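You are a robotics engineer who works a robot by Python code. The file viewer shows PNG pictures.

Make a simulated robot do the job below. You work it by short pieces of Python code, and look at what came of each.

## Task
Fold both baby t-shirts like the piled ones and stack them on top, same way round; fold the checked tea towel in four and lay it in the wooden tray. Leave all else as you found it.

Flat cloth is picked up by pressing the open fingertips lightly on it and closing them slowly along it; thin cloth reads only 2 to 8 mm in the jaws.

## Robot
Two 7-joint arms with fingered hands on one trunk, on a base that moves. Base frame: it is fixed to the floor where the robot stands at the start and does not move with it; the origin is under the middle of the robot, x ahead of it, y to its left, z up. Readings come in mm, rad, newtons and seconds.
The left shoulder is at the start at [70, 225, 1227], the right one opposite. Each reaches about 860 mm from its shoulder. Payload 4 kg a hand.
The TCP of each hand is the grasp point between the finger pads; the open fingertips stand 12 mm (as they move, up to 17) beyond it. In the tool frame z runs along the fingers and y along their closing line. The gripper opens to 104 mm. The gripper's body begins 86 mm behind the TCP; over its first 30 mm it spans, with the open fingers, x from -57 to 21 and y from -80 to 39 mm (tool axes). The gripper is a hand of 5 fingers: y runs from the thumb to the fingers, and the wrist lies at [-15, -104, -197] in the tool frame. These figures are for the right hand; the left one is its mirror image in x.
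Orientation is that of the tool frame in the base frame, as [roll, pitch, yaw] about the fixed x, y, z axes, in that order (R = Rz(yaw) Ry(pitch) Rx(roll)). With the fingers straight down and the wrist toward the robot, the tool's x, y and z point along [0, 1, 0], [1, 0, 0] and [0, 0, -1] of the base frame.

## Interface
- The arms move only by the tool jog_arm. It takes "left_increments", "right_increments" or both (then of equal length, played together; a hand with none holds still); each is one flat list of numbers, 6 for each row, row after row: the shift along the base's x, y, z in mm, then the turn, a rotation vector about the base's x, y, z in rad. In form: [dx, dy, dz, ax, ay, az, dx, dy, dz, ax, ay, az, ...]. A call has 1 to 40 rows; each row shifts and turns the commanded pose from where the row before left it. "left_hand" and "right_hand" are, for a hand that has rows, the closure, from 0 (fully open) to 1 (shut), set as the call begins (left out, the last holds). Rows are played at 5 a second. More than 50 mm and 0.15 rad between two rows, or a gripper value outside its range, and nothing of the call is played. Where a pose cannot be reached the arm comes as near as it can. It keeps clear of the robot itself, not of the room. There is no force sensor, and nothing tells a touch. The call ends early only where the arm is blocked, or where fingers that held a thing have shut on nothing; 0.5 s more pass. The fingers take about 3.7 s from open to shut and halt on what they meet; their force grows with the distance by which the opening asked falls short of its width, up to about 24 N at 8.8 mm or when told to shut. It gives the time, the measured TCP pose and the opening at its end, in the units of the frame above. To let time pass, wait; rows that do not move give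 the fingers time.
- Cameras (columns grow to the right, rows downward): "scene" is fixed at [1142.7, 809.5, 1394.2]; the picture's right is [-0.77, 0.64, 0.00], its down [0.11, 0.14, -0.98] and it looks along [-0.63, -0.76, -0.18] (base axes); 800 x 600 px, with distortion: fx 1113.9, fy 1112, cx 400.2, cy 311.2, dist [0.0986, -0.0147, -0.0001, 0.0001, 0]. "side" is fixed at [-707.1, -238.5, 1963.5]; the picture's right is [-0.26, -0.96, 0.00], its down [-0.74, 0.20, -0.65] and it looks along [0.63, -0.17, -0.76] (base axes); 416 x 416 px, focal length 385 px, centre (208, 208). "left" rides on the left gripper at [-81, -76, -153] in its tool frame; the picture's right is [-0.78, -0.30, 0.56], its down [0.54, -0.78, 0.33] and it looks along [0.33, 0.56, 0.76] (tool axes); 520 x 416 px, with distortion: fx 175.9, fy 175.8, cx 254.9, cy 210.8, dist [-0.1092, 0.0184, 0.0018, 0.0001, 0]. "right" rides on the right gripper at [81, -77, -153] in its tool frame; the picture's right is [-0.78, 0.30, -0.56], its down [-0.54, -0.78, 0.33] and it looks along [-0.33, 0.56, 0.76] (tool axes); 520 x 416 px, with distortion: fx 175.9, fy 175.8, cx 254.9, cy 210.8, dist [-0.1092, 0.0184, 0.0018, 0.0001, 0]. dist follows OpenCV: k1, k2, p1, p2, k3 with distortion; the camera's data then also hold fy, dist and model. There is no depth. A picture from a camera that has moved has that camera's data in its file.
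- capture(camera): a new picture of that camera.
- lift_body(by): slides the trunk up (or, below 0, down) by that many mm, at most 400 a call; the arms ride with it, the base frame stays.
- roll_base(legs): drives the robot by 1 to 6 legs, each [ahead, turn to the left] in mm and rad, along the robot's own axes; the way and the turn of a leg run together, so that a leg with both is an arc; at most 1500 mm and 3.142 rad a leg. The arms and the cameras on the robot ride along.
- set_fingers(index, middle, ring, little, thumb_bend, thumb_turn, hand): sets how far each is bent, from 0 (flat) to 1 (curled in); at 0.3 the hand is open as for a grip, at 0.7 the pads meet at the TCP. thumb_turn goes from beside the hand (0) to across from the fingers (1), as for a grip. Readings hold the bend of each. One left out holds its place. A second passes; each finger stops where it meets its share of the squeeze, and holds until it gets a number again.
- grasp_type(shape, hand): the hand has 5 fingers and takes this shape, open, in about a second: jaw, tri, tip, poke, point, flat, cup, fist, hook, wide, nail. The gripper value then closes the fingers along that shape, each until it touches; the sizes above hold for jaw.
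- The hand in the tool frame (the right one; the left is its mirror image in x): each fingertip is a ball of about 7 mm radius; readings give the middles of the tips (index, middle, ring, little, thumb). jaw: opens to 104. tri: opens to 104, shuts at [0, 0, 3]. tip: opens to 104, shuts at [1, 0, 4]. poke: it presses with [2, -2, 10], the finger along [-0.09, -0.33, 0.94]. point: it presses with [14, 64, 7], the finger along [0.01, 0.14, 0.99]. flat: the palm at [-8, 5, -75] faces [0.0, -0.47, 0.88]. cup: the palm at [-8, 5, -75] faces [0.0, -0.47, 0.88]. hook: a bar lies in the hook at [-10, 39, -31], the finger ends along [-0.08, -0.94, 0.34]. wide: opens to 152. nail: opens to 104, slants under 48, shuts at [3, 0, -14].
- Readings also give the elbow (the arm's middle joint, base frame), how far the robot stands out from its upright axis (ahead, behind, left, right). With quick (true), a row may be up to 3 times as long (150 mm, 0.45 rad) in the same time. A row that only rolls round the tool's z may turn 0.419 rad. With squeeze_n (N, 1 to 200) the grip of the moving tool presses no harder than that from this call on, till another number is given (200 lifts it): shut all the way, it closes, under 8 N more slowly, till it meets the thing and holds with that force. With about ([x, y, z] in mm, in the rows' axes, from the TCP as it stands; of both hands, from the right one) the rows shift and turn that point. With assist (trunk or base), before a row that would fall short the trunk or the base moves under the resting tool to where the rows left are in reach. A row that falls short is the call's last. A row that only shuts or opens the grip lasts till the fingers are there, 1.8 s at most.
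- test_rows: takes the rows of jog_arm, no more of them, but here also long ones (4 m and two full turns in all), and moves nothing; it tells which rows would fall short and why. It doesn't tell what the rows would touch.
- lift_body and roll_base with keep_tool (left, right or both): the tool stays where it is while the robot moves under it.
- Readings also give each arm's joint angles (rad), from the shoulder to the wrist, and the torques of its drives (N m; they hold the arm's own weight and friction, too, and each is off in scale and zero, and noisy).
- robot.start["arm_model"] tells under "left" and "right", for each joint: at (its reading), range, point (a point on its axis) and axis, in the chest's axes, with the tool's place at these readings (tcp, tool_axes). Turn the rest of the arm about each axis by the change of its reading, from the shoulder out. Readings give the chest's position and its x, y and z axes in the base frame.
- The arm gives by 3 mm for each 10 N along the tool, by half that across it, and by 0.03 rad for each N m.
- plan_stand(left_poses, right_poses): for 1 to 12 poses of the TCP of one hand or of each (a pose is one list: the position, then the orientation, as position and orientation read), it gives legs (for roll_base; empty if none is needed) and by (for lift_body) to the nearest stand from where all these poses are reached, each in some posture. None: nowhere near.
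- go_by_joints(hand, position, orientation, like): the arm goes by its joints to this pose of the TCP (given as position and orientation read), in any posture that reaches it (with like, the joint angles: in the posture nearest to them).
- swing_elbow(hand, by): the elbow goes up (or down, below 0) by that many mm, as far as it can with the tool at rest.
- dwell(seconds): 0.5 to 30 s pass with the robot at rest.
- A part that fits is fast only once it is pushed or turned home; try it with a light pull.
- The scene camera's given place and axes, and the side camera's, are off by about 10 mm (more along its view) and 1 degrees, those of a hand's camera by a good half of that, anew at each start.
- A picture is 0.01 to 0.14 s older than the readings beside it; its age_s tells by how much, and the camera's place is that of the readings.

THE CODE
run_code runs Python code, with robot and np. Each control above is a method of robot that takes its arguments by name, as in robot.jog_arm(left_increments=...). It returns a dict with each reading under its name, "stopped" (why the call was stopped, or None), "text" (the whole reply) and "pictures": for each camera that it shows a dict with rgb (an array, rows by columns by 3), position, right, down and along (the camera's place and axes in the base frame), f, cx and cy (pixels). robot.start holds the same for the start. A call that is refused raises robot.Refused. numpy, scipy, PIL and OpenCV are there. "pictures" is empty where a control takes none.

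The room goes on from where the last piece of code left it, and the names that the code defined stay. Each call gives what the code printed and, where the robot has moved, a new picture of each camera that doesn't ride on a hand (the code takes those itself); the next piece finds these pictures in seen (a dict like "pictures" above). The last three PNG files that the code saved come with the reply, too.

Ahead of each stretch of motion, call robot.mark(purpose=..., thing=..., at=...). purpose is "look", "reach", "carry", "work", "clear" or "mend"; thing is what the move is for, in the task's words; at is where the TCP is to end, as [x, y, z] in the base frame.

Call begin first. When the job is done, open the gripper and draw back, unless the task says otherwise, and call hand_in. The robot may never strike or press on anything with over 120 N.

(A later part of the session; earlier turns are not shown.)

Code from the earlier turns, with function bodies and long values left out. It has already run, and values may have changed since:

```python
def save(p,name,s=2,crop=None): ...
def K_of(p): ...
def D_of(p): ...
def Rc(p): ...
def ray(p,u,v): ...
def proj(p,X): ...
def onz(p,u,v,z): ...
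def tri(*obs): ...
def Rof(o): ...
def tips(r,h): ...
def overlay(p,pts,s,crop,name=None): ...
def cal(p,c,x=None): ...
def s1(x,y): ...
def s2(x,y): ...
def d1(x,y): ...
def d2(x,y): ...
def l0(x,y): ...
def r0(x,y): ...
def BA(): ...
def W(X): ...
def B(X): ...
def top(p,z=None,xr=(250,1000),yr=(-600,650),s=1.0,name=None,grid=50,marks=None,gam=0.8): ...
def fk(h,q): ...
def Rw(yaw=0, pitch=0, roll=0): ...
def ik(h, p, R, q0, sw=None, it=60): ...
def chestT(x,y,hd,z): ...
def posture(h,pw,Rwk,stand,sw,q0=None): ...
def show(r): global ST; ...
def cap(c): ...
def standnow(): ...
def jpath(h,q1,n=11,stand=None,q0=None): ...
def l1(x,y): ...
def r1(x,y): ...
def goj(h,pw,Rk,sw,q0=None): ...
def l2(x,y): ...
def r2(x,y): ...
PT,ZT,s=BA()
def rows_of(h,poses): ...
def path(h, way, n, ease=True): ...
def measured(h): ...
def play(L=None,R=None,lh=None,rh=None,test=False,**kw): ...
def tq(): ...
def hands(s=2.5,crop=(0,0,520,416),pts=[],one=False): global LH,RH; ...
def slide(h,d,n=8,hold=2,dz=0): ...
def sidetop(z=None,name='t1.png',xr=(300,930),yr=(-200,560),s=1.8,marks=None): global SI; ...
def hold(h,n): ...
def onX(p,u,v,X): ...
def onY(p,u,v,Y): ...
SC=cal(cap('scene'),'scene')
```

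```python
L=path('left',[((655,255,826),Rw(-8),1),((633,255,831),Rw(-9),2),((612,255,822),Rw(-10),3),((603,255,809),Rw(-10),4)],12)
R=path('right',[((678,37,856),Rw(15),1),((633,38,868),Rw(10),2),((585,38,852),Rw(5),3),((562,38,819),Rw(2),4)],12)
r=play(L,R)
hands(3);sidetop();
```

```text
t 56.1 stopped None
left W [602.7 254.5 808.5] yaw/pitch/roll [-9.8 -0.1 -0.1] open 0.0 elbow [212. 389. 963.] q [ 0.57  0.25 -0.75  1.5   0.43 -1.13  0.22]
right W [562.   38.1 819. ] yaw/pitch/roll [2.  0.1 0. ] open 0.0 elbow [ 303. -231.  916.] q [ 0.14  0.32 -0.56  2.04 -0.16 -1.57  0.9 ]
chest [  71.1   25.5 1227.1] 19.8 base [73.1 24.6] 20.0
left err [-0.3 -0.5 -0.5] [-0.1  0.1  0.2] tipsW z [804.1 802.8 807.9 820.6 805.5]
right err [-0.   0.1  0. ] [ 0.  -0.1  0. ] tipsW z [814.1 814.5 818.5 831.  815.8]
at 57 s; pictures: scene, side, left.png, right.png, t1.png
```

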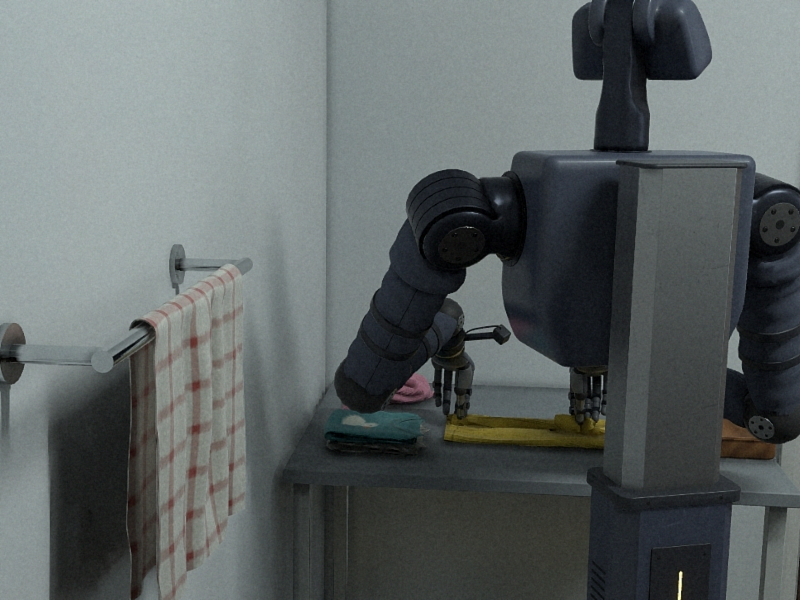

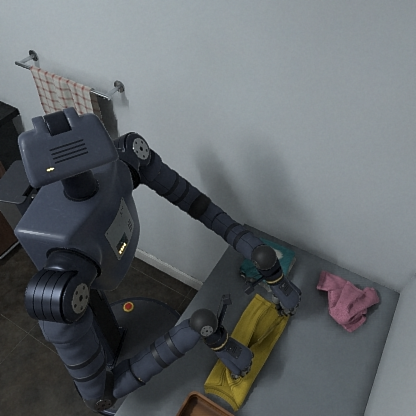

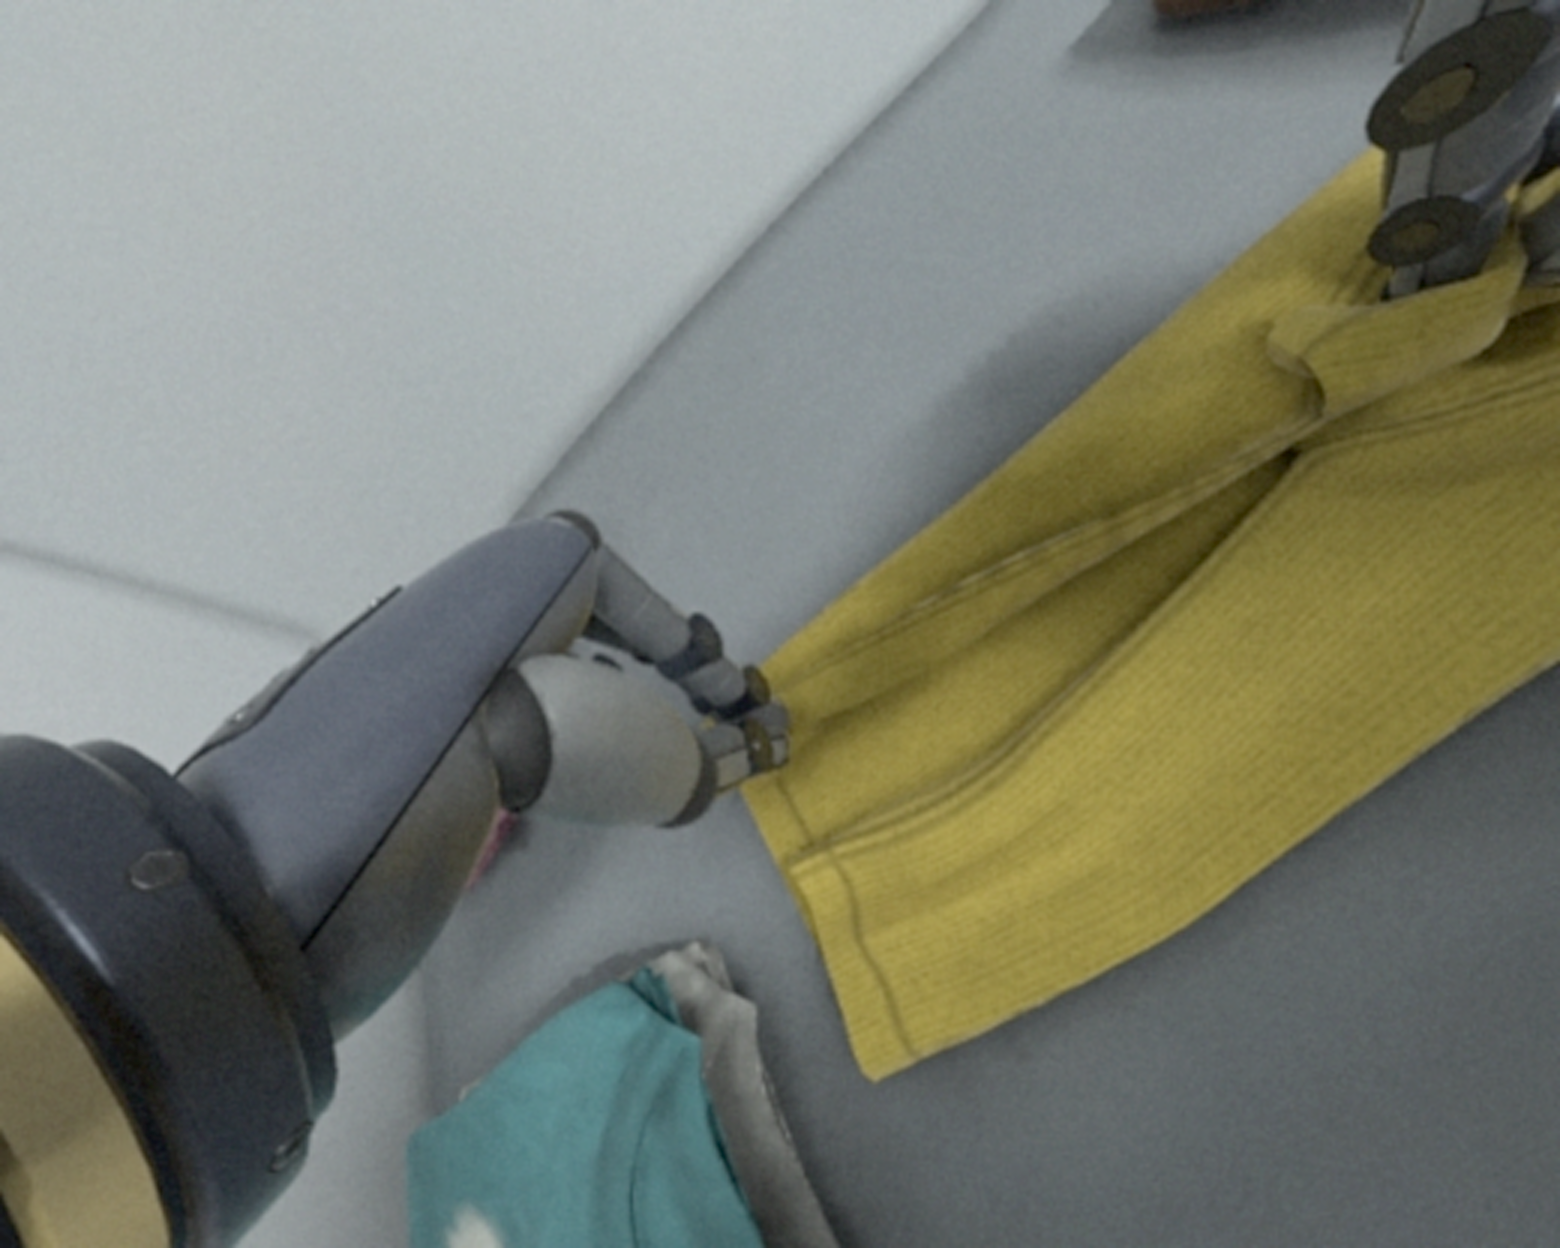

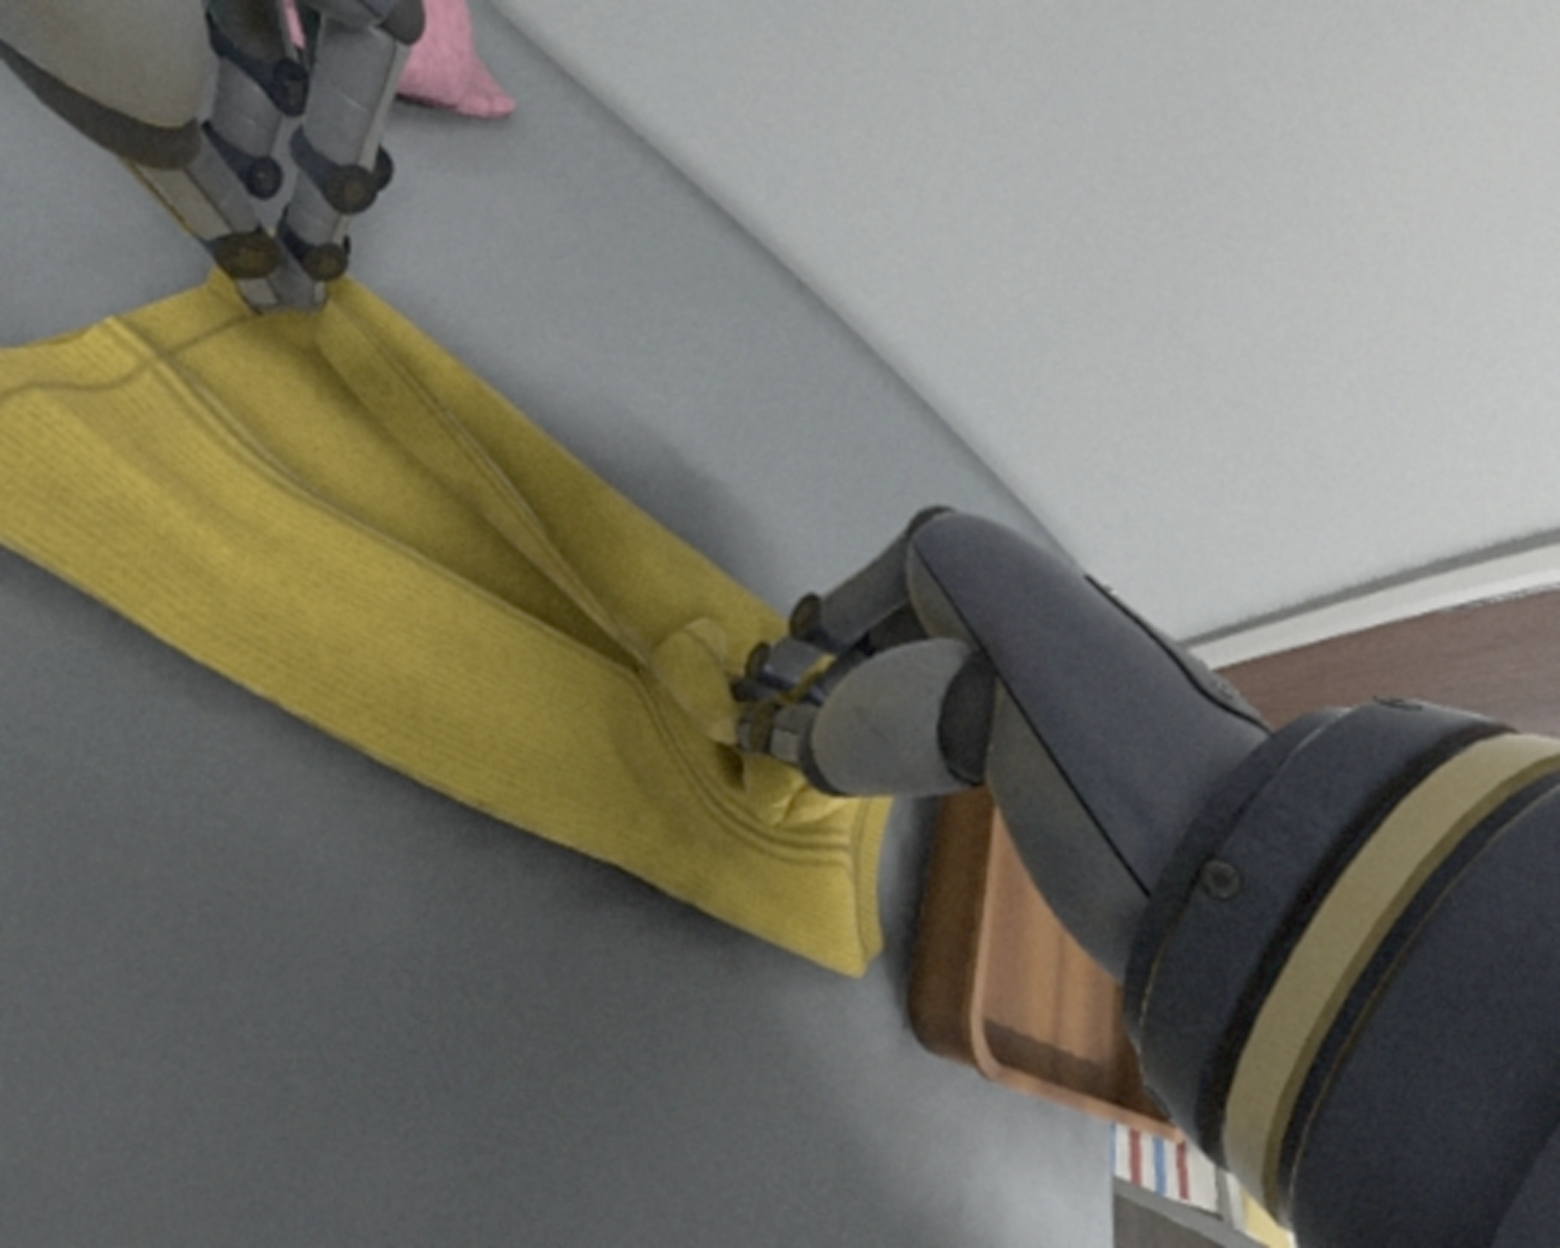

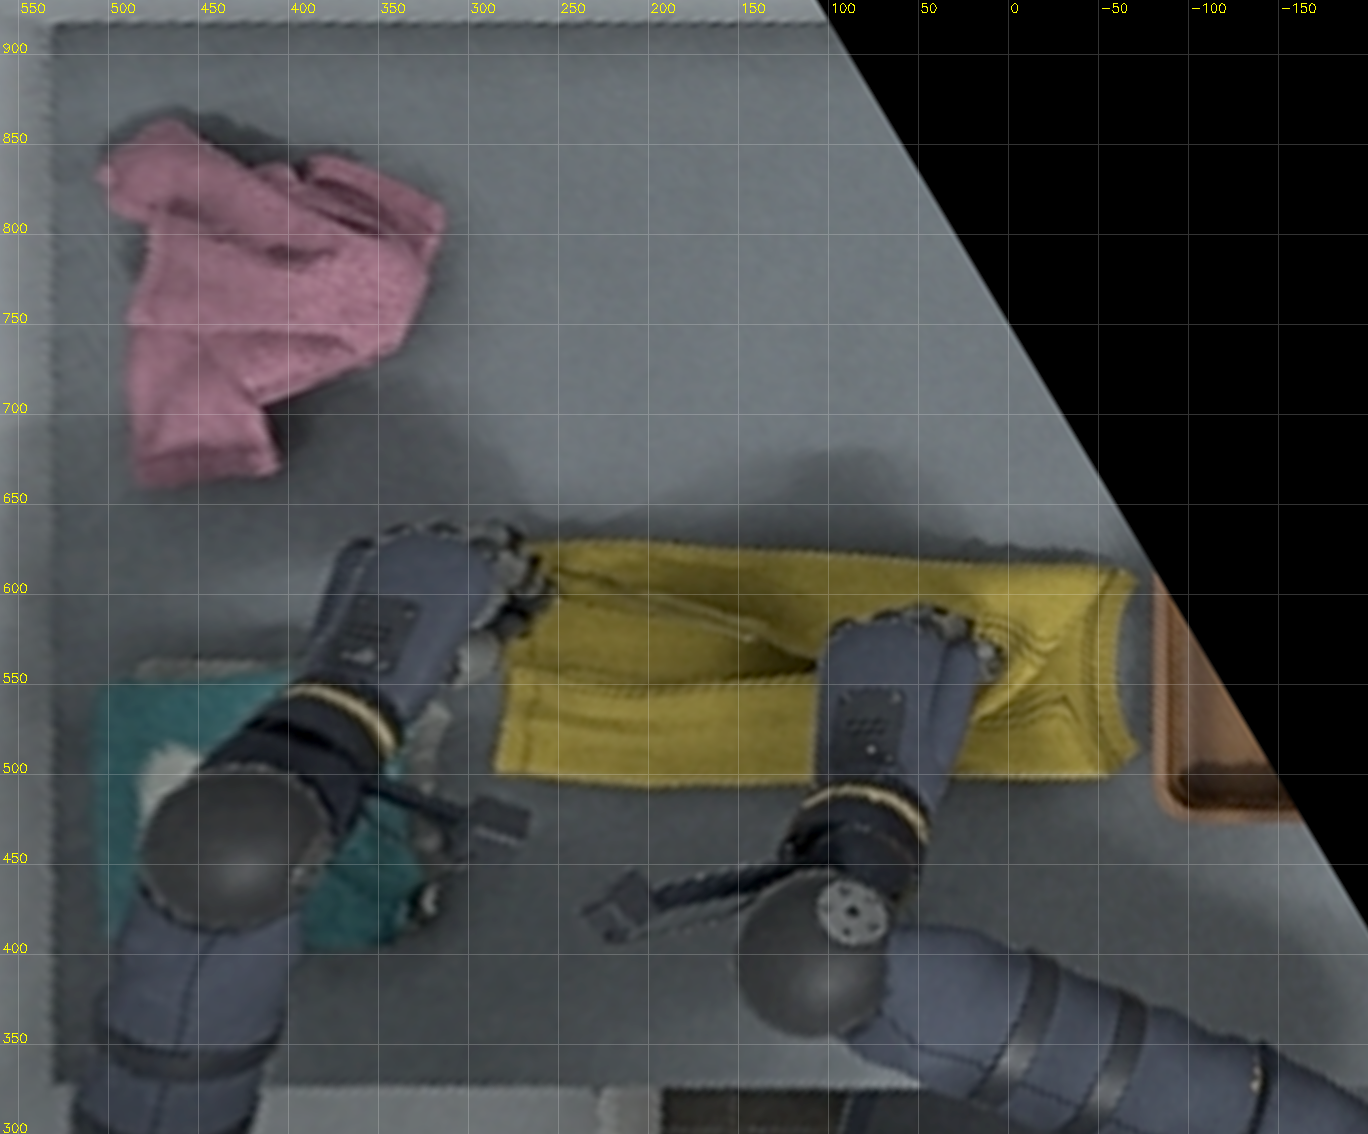

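```python
L=path('left',[((618,255,811),None)],6)
R=path('right',[((585,38,830),None,1),((600,38,821),None,2)],6)
r=play(L,R)
hands(3);sidetop(z=ZT+8);
```

```text
t 58.4 stopped None
left W [617.9 254.3 810.9] yaw/pitch/roll [-9.8 -0.1 -0.1] open 0.0 elbow [225. 383. 968.] q [ 0.6   0.22 -0.75  1.44  0.44 -1.12  0.2 ]
right W [599.9  38.8 821.2] yaw/pitch/roll [2.  0.1 0. ] open 0.0 elbow [ 325. -221.  922.] q [ 0.22  0.32 -0.52  1.94 -0.1  -1.54  0.86]
chest [  71.1   25.6 1227. ] 19.8 base [73.1 24.6] 19.9
left err [-0.1 -0.7 -0.1] [-0.1  0.1  0.2] tipsW z [806.5 805.2 810.3 823.  807.9]
right err [-0.1  0.8  0.2] [ 0.  -0.1  0. ] tipsW z [816.3 816.7 820.7 833.2 818. ]
at 58 s; pictures: scene, side, left.png, right.png, t1.png
```

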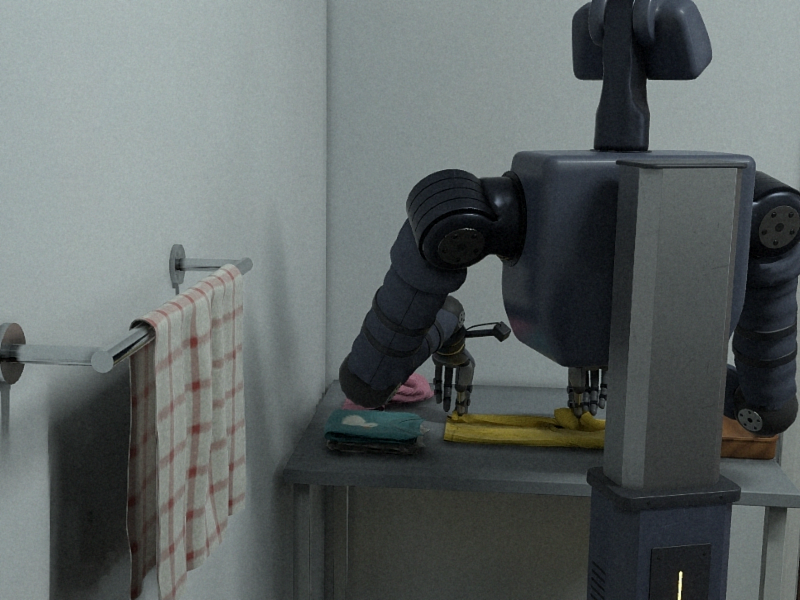

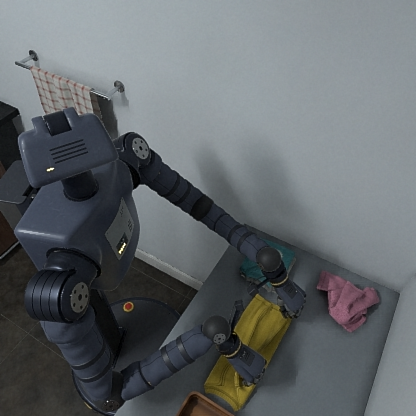

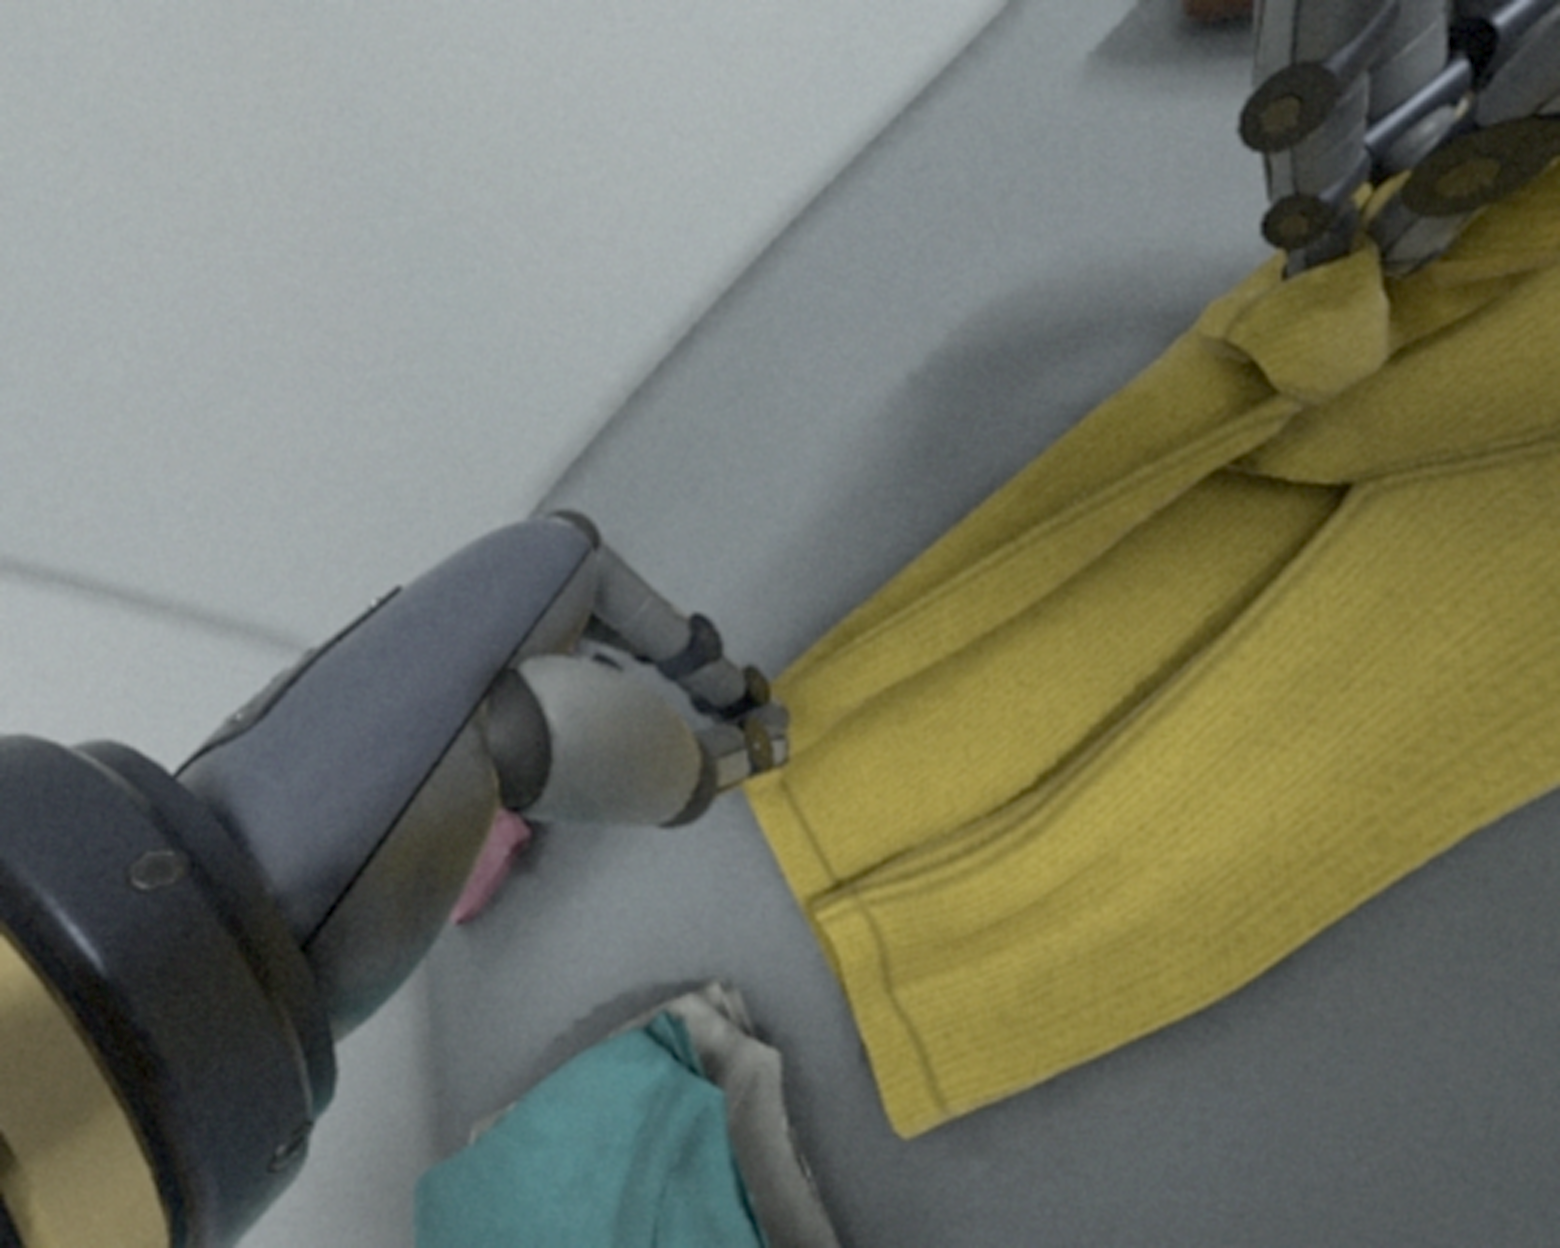

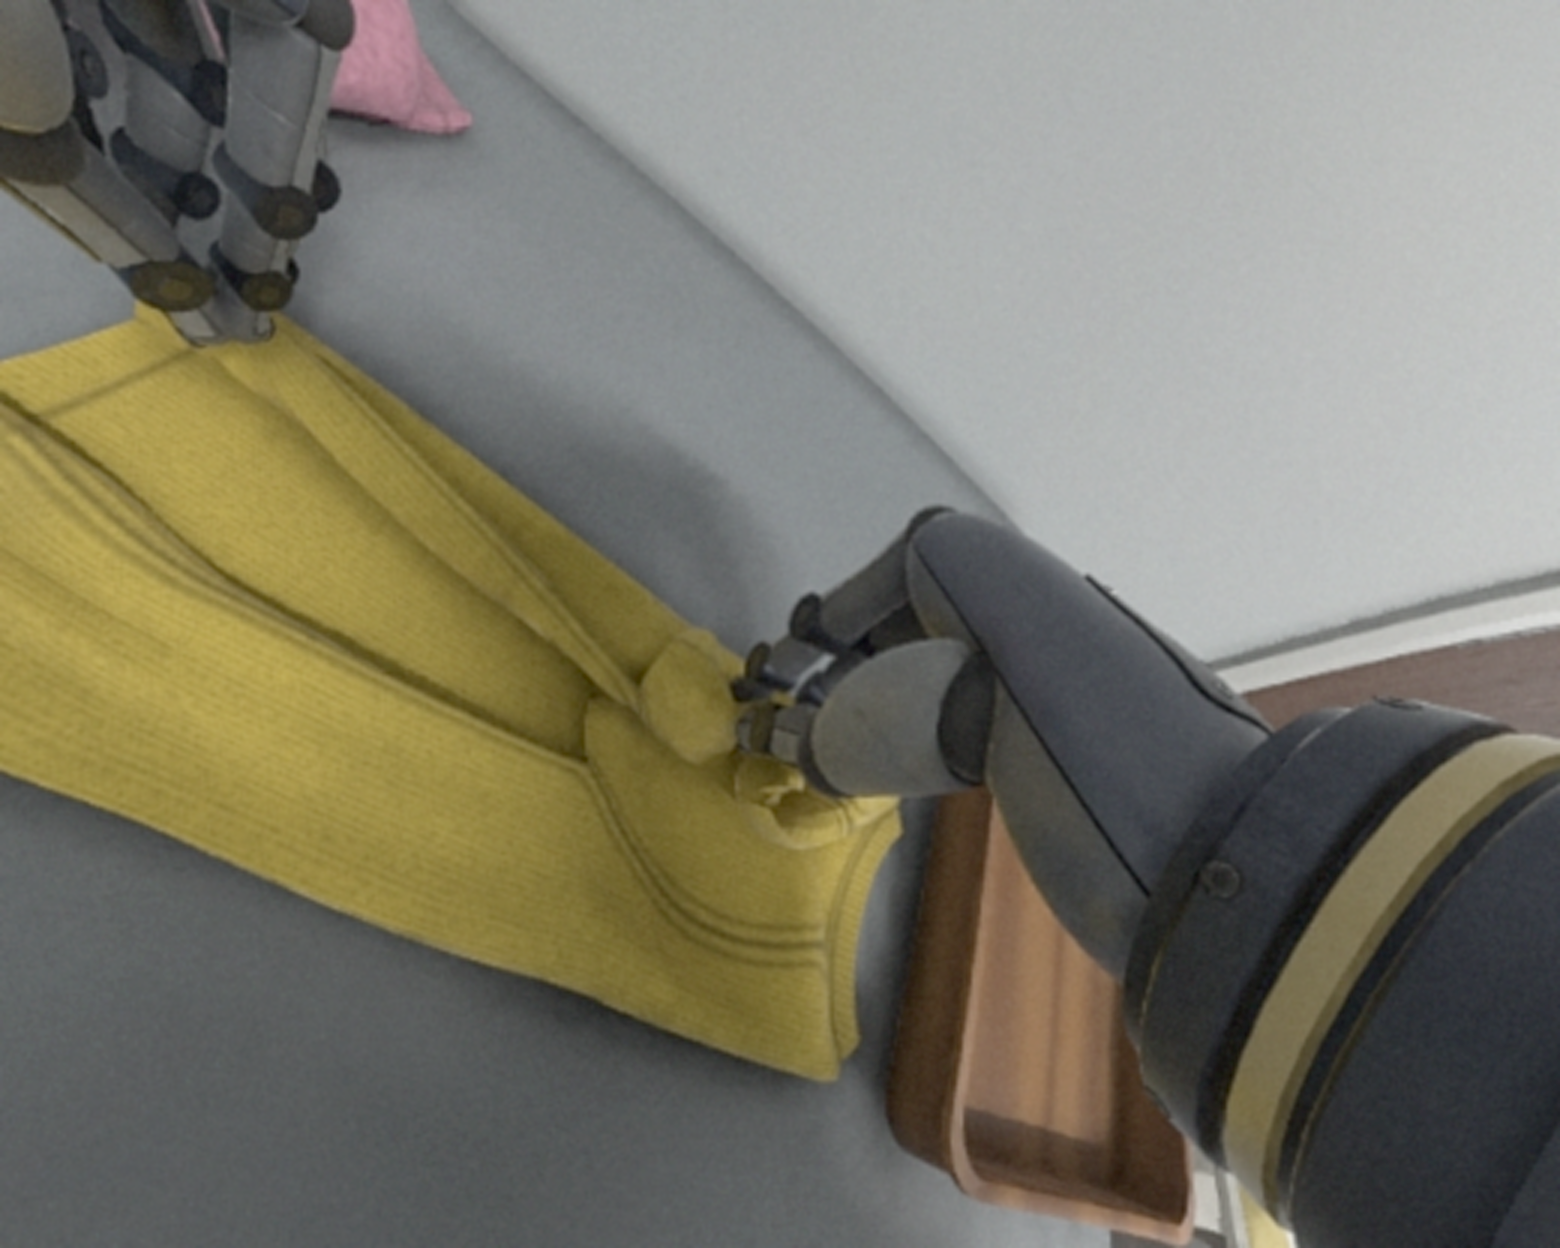

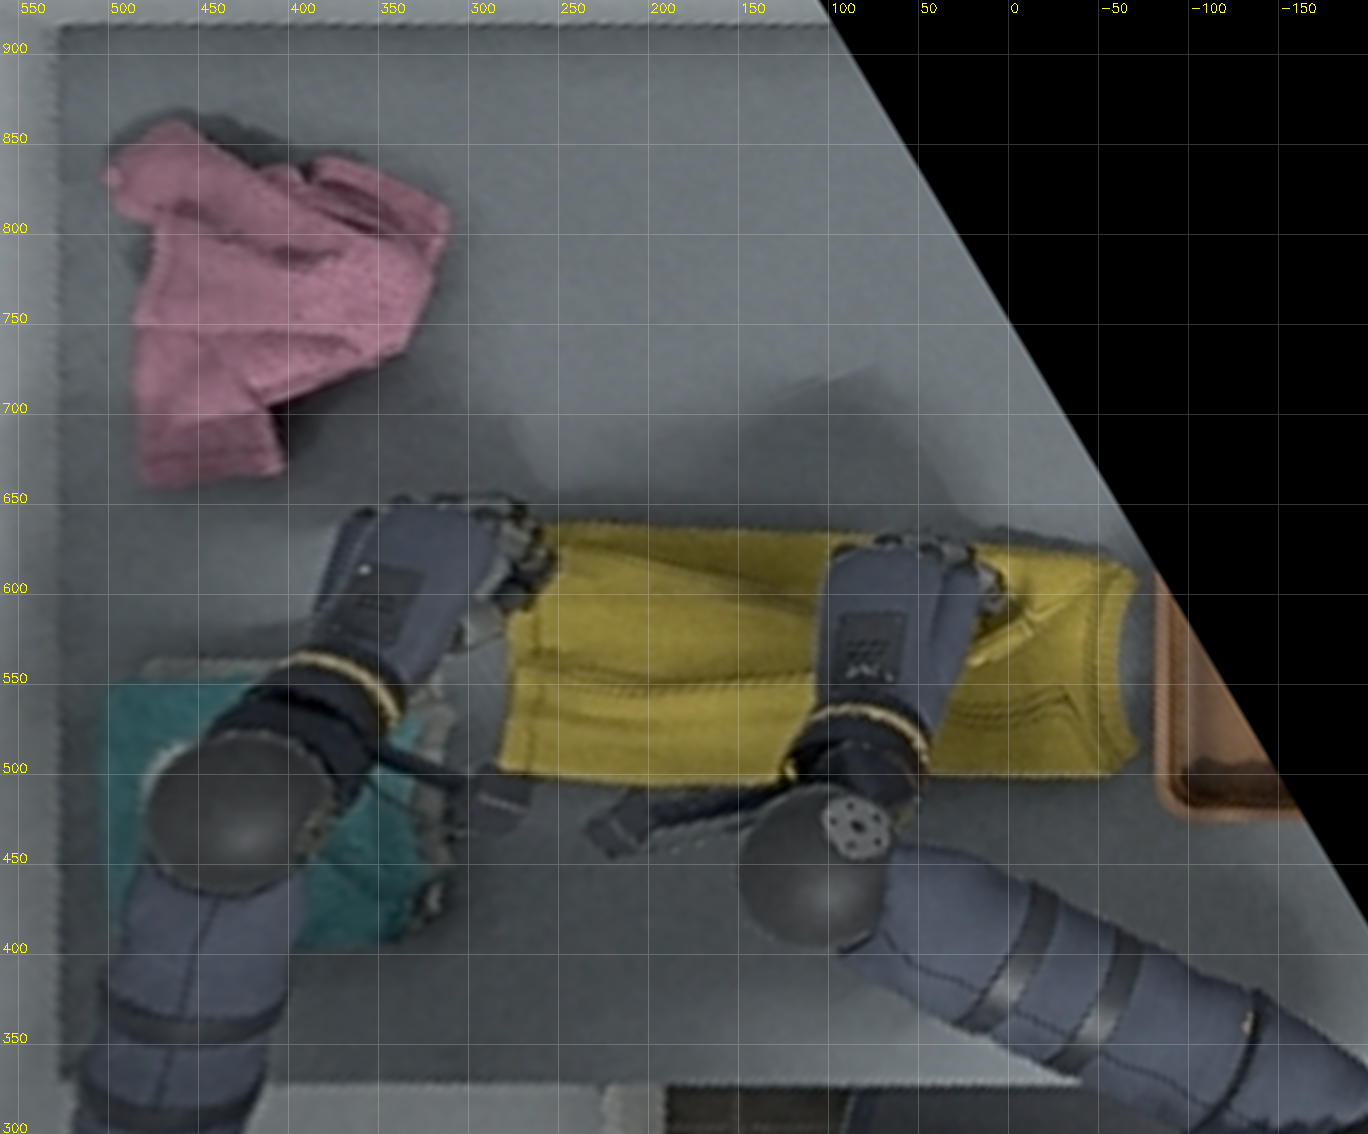

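```python
L=path('left',[((606,255,812),Rw(-10,-6),5),((590,254,813),Rw(-10,-8),7),((555,252,814),None,11),((535,252,835),Rw(-10,0),14)],16,ease=False)
R=path('right',[((604,45,823),Rw(2,-6),5),((598,50,818),Rw(2,-8),7),((505,50,818),None,13),((495,50,836),Rw(4,0),14)],16,ease=False)
play(L,R,test=True)
r=play(L,R,.64,.62)
hands(3);sidetop(z=ZT+8);
```

```text
every row is in reach
left fingertips at the last pose, as now bent (base frame): [[-209.0, -551.0, 831.0], [-204.0, -563.0, 829.0], [-190.0, -577.0, 835.0], [-182.0, -591.0, 847.0], [-201.0, -550.0, 832.0]]
right fingertips at the last pose, as now bent (base frame): [[-315.0, -393.0, 831.0], [-329.0, -376.0, 832.0], [-339.0, -364.0, 836.0], [-351.0, -356.0, 848.0], [-314.0, -380.0, 833.0]]
t 62.2 stopped None
left W [535.4 252.2 834.3] yaw/pitch/roll [-9.8 -0.2  0.2] open 36.8 elbow [165. 416. 954.] q [ 0.46  0.38 -0.75  1.83  0.41 -1.27  0.32]
right W [495.5  50.3 835.8] yaw/pitch/roll [ 4.1 -0.  -0.1] open 40.9 elbow [ 277. -233.  910.] q [ 0.06  0.31 -0.68  2.21 -0.26 -1.69  0.93]
chest [  72.    25.7 1226.6] 19.8 base [73.1 24.6] 19.9
left err [ 0.4  0.2 -0.7] [0.2 0.2 0.2] tipsW z [830.1 830.2 834.4 846.6 831. ]
right err [ 0.5  0.3 -0.2] [-0.1  0.   0.1] tipsW z [832.3 831.7 835.2 848.3 832.2]
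at 62 s; pictures: scene, side, left.png, right.png, t1.png
```

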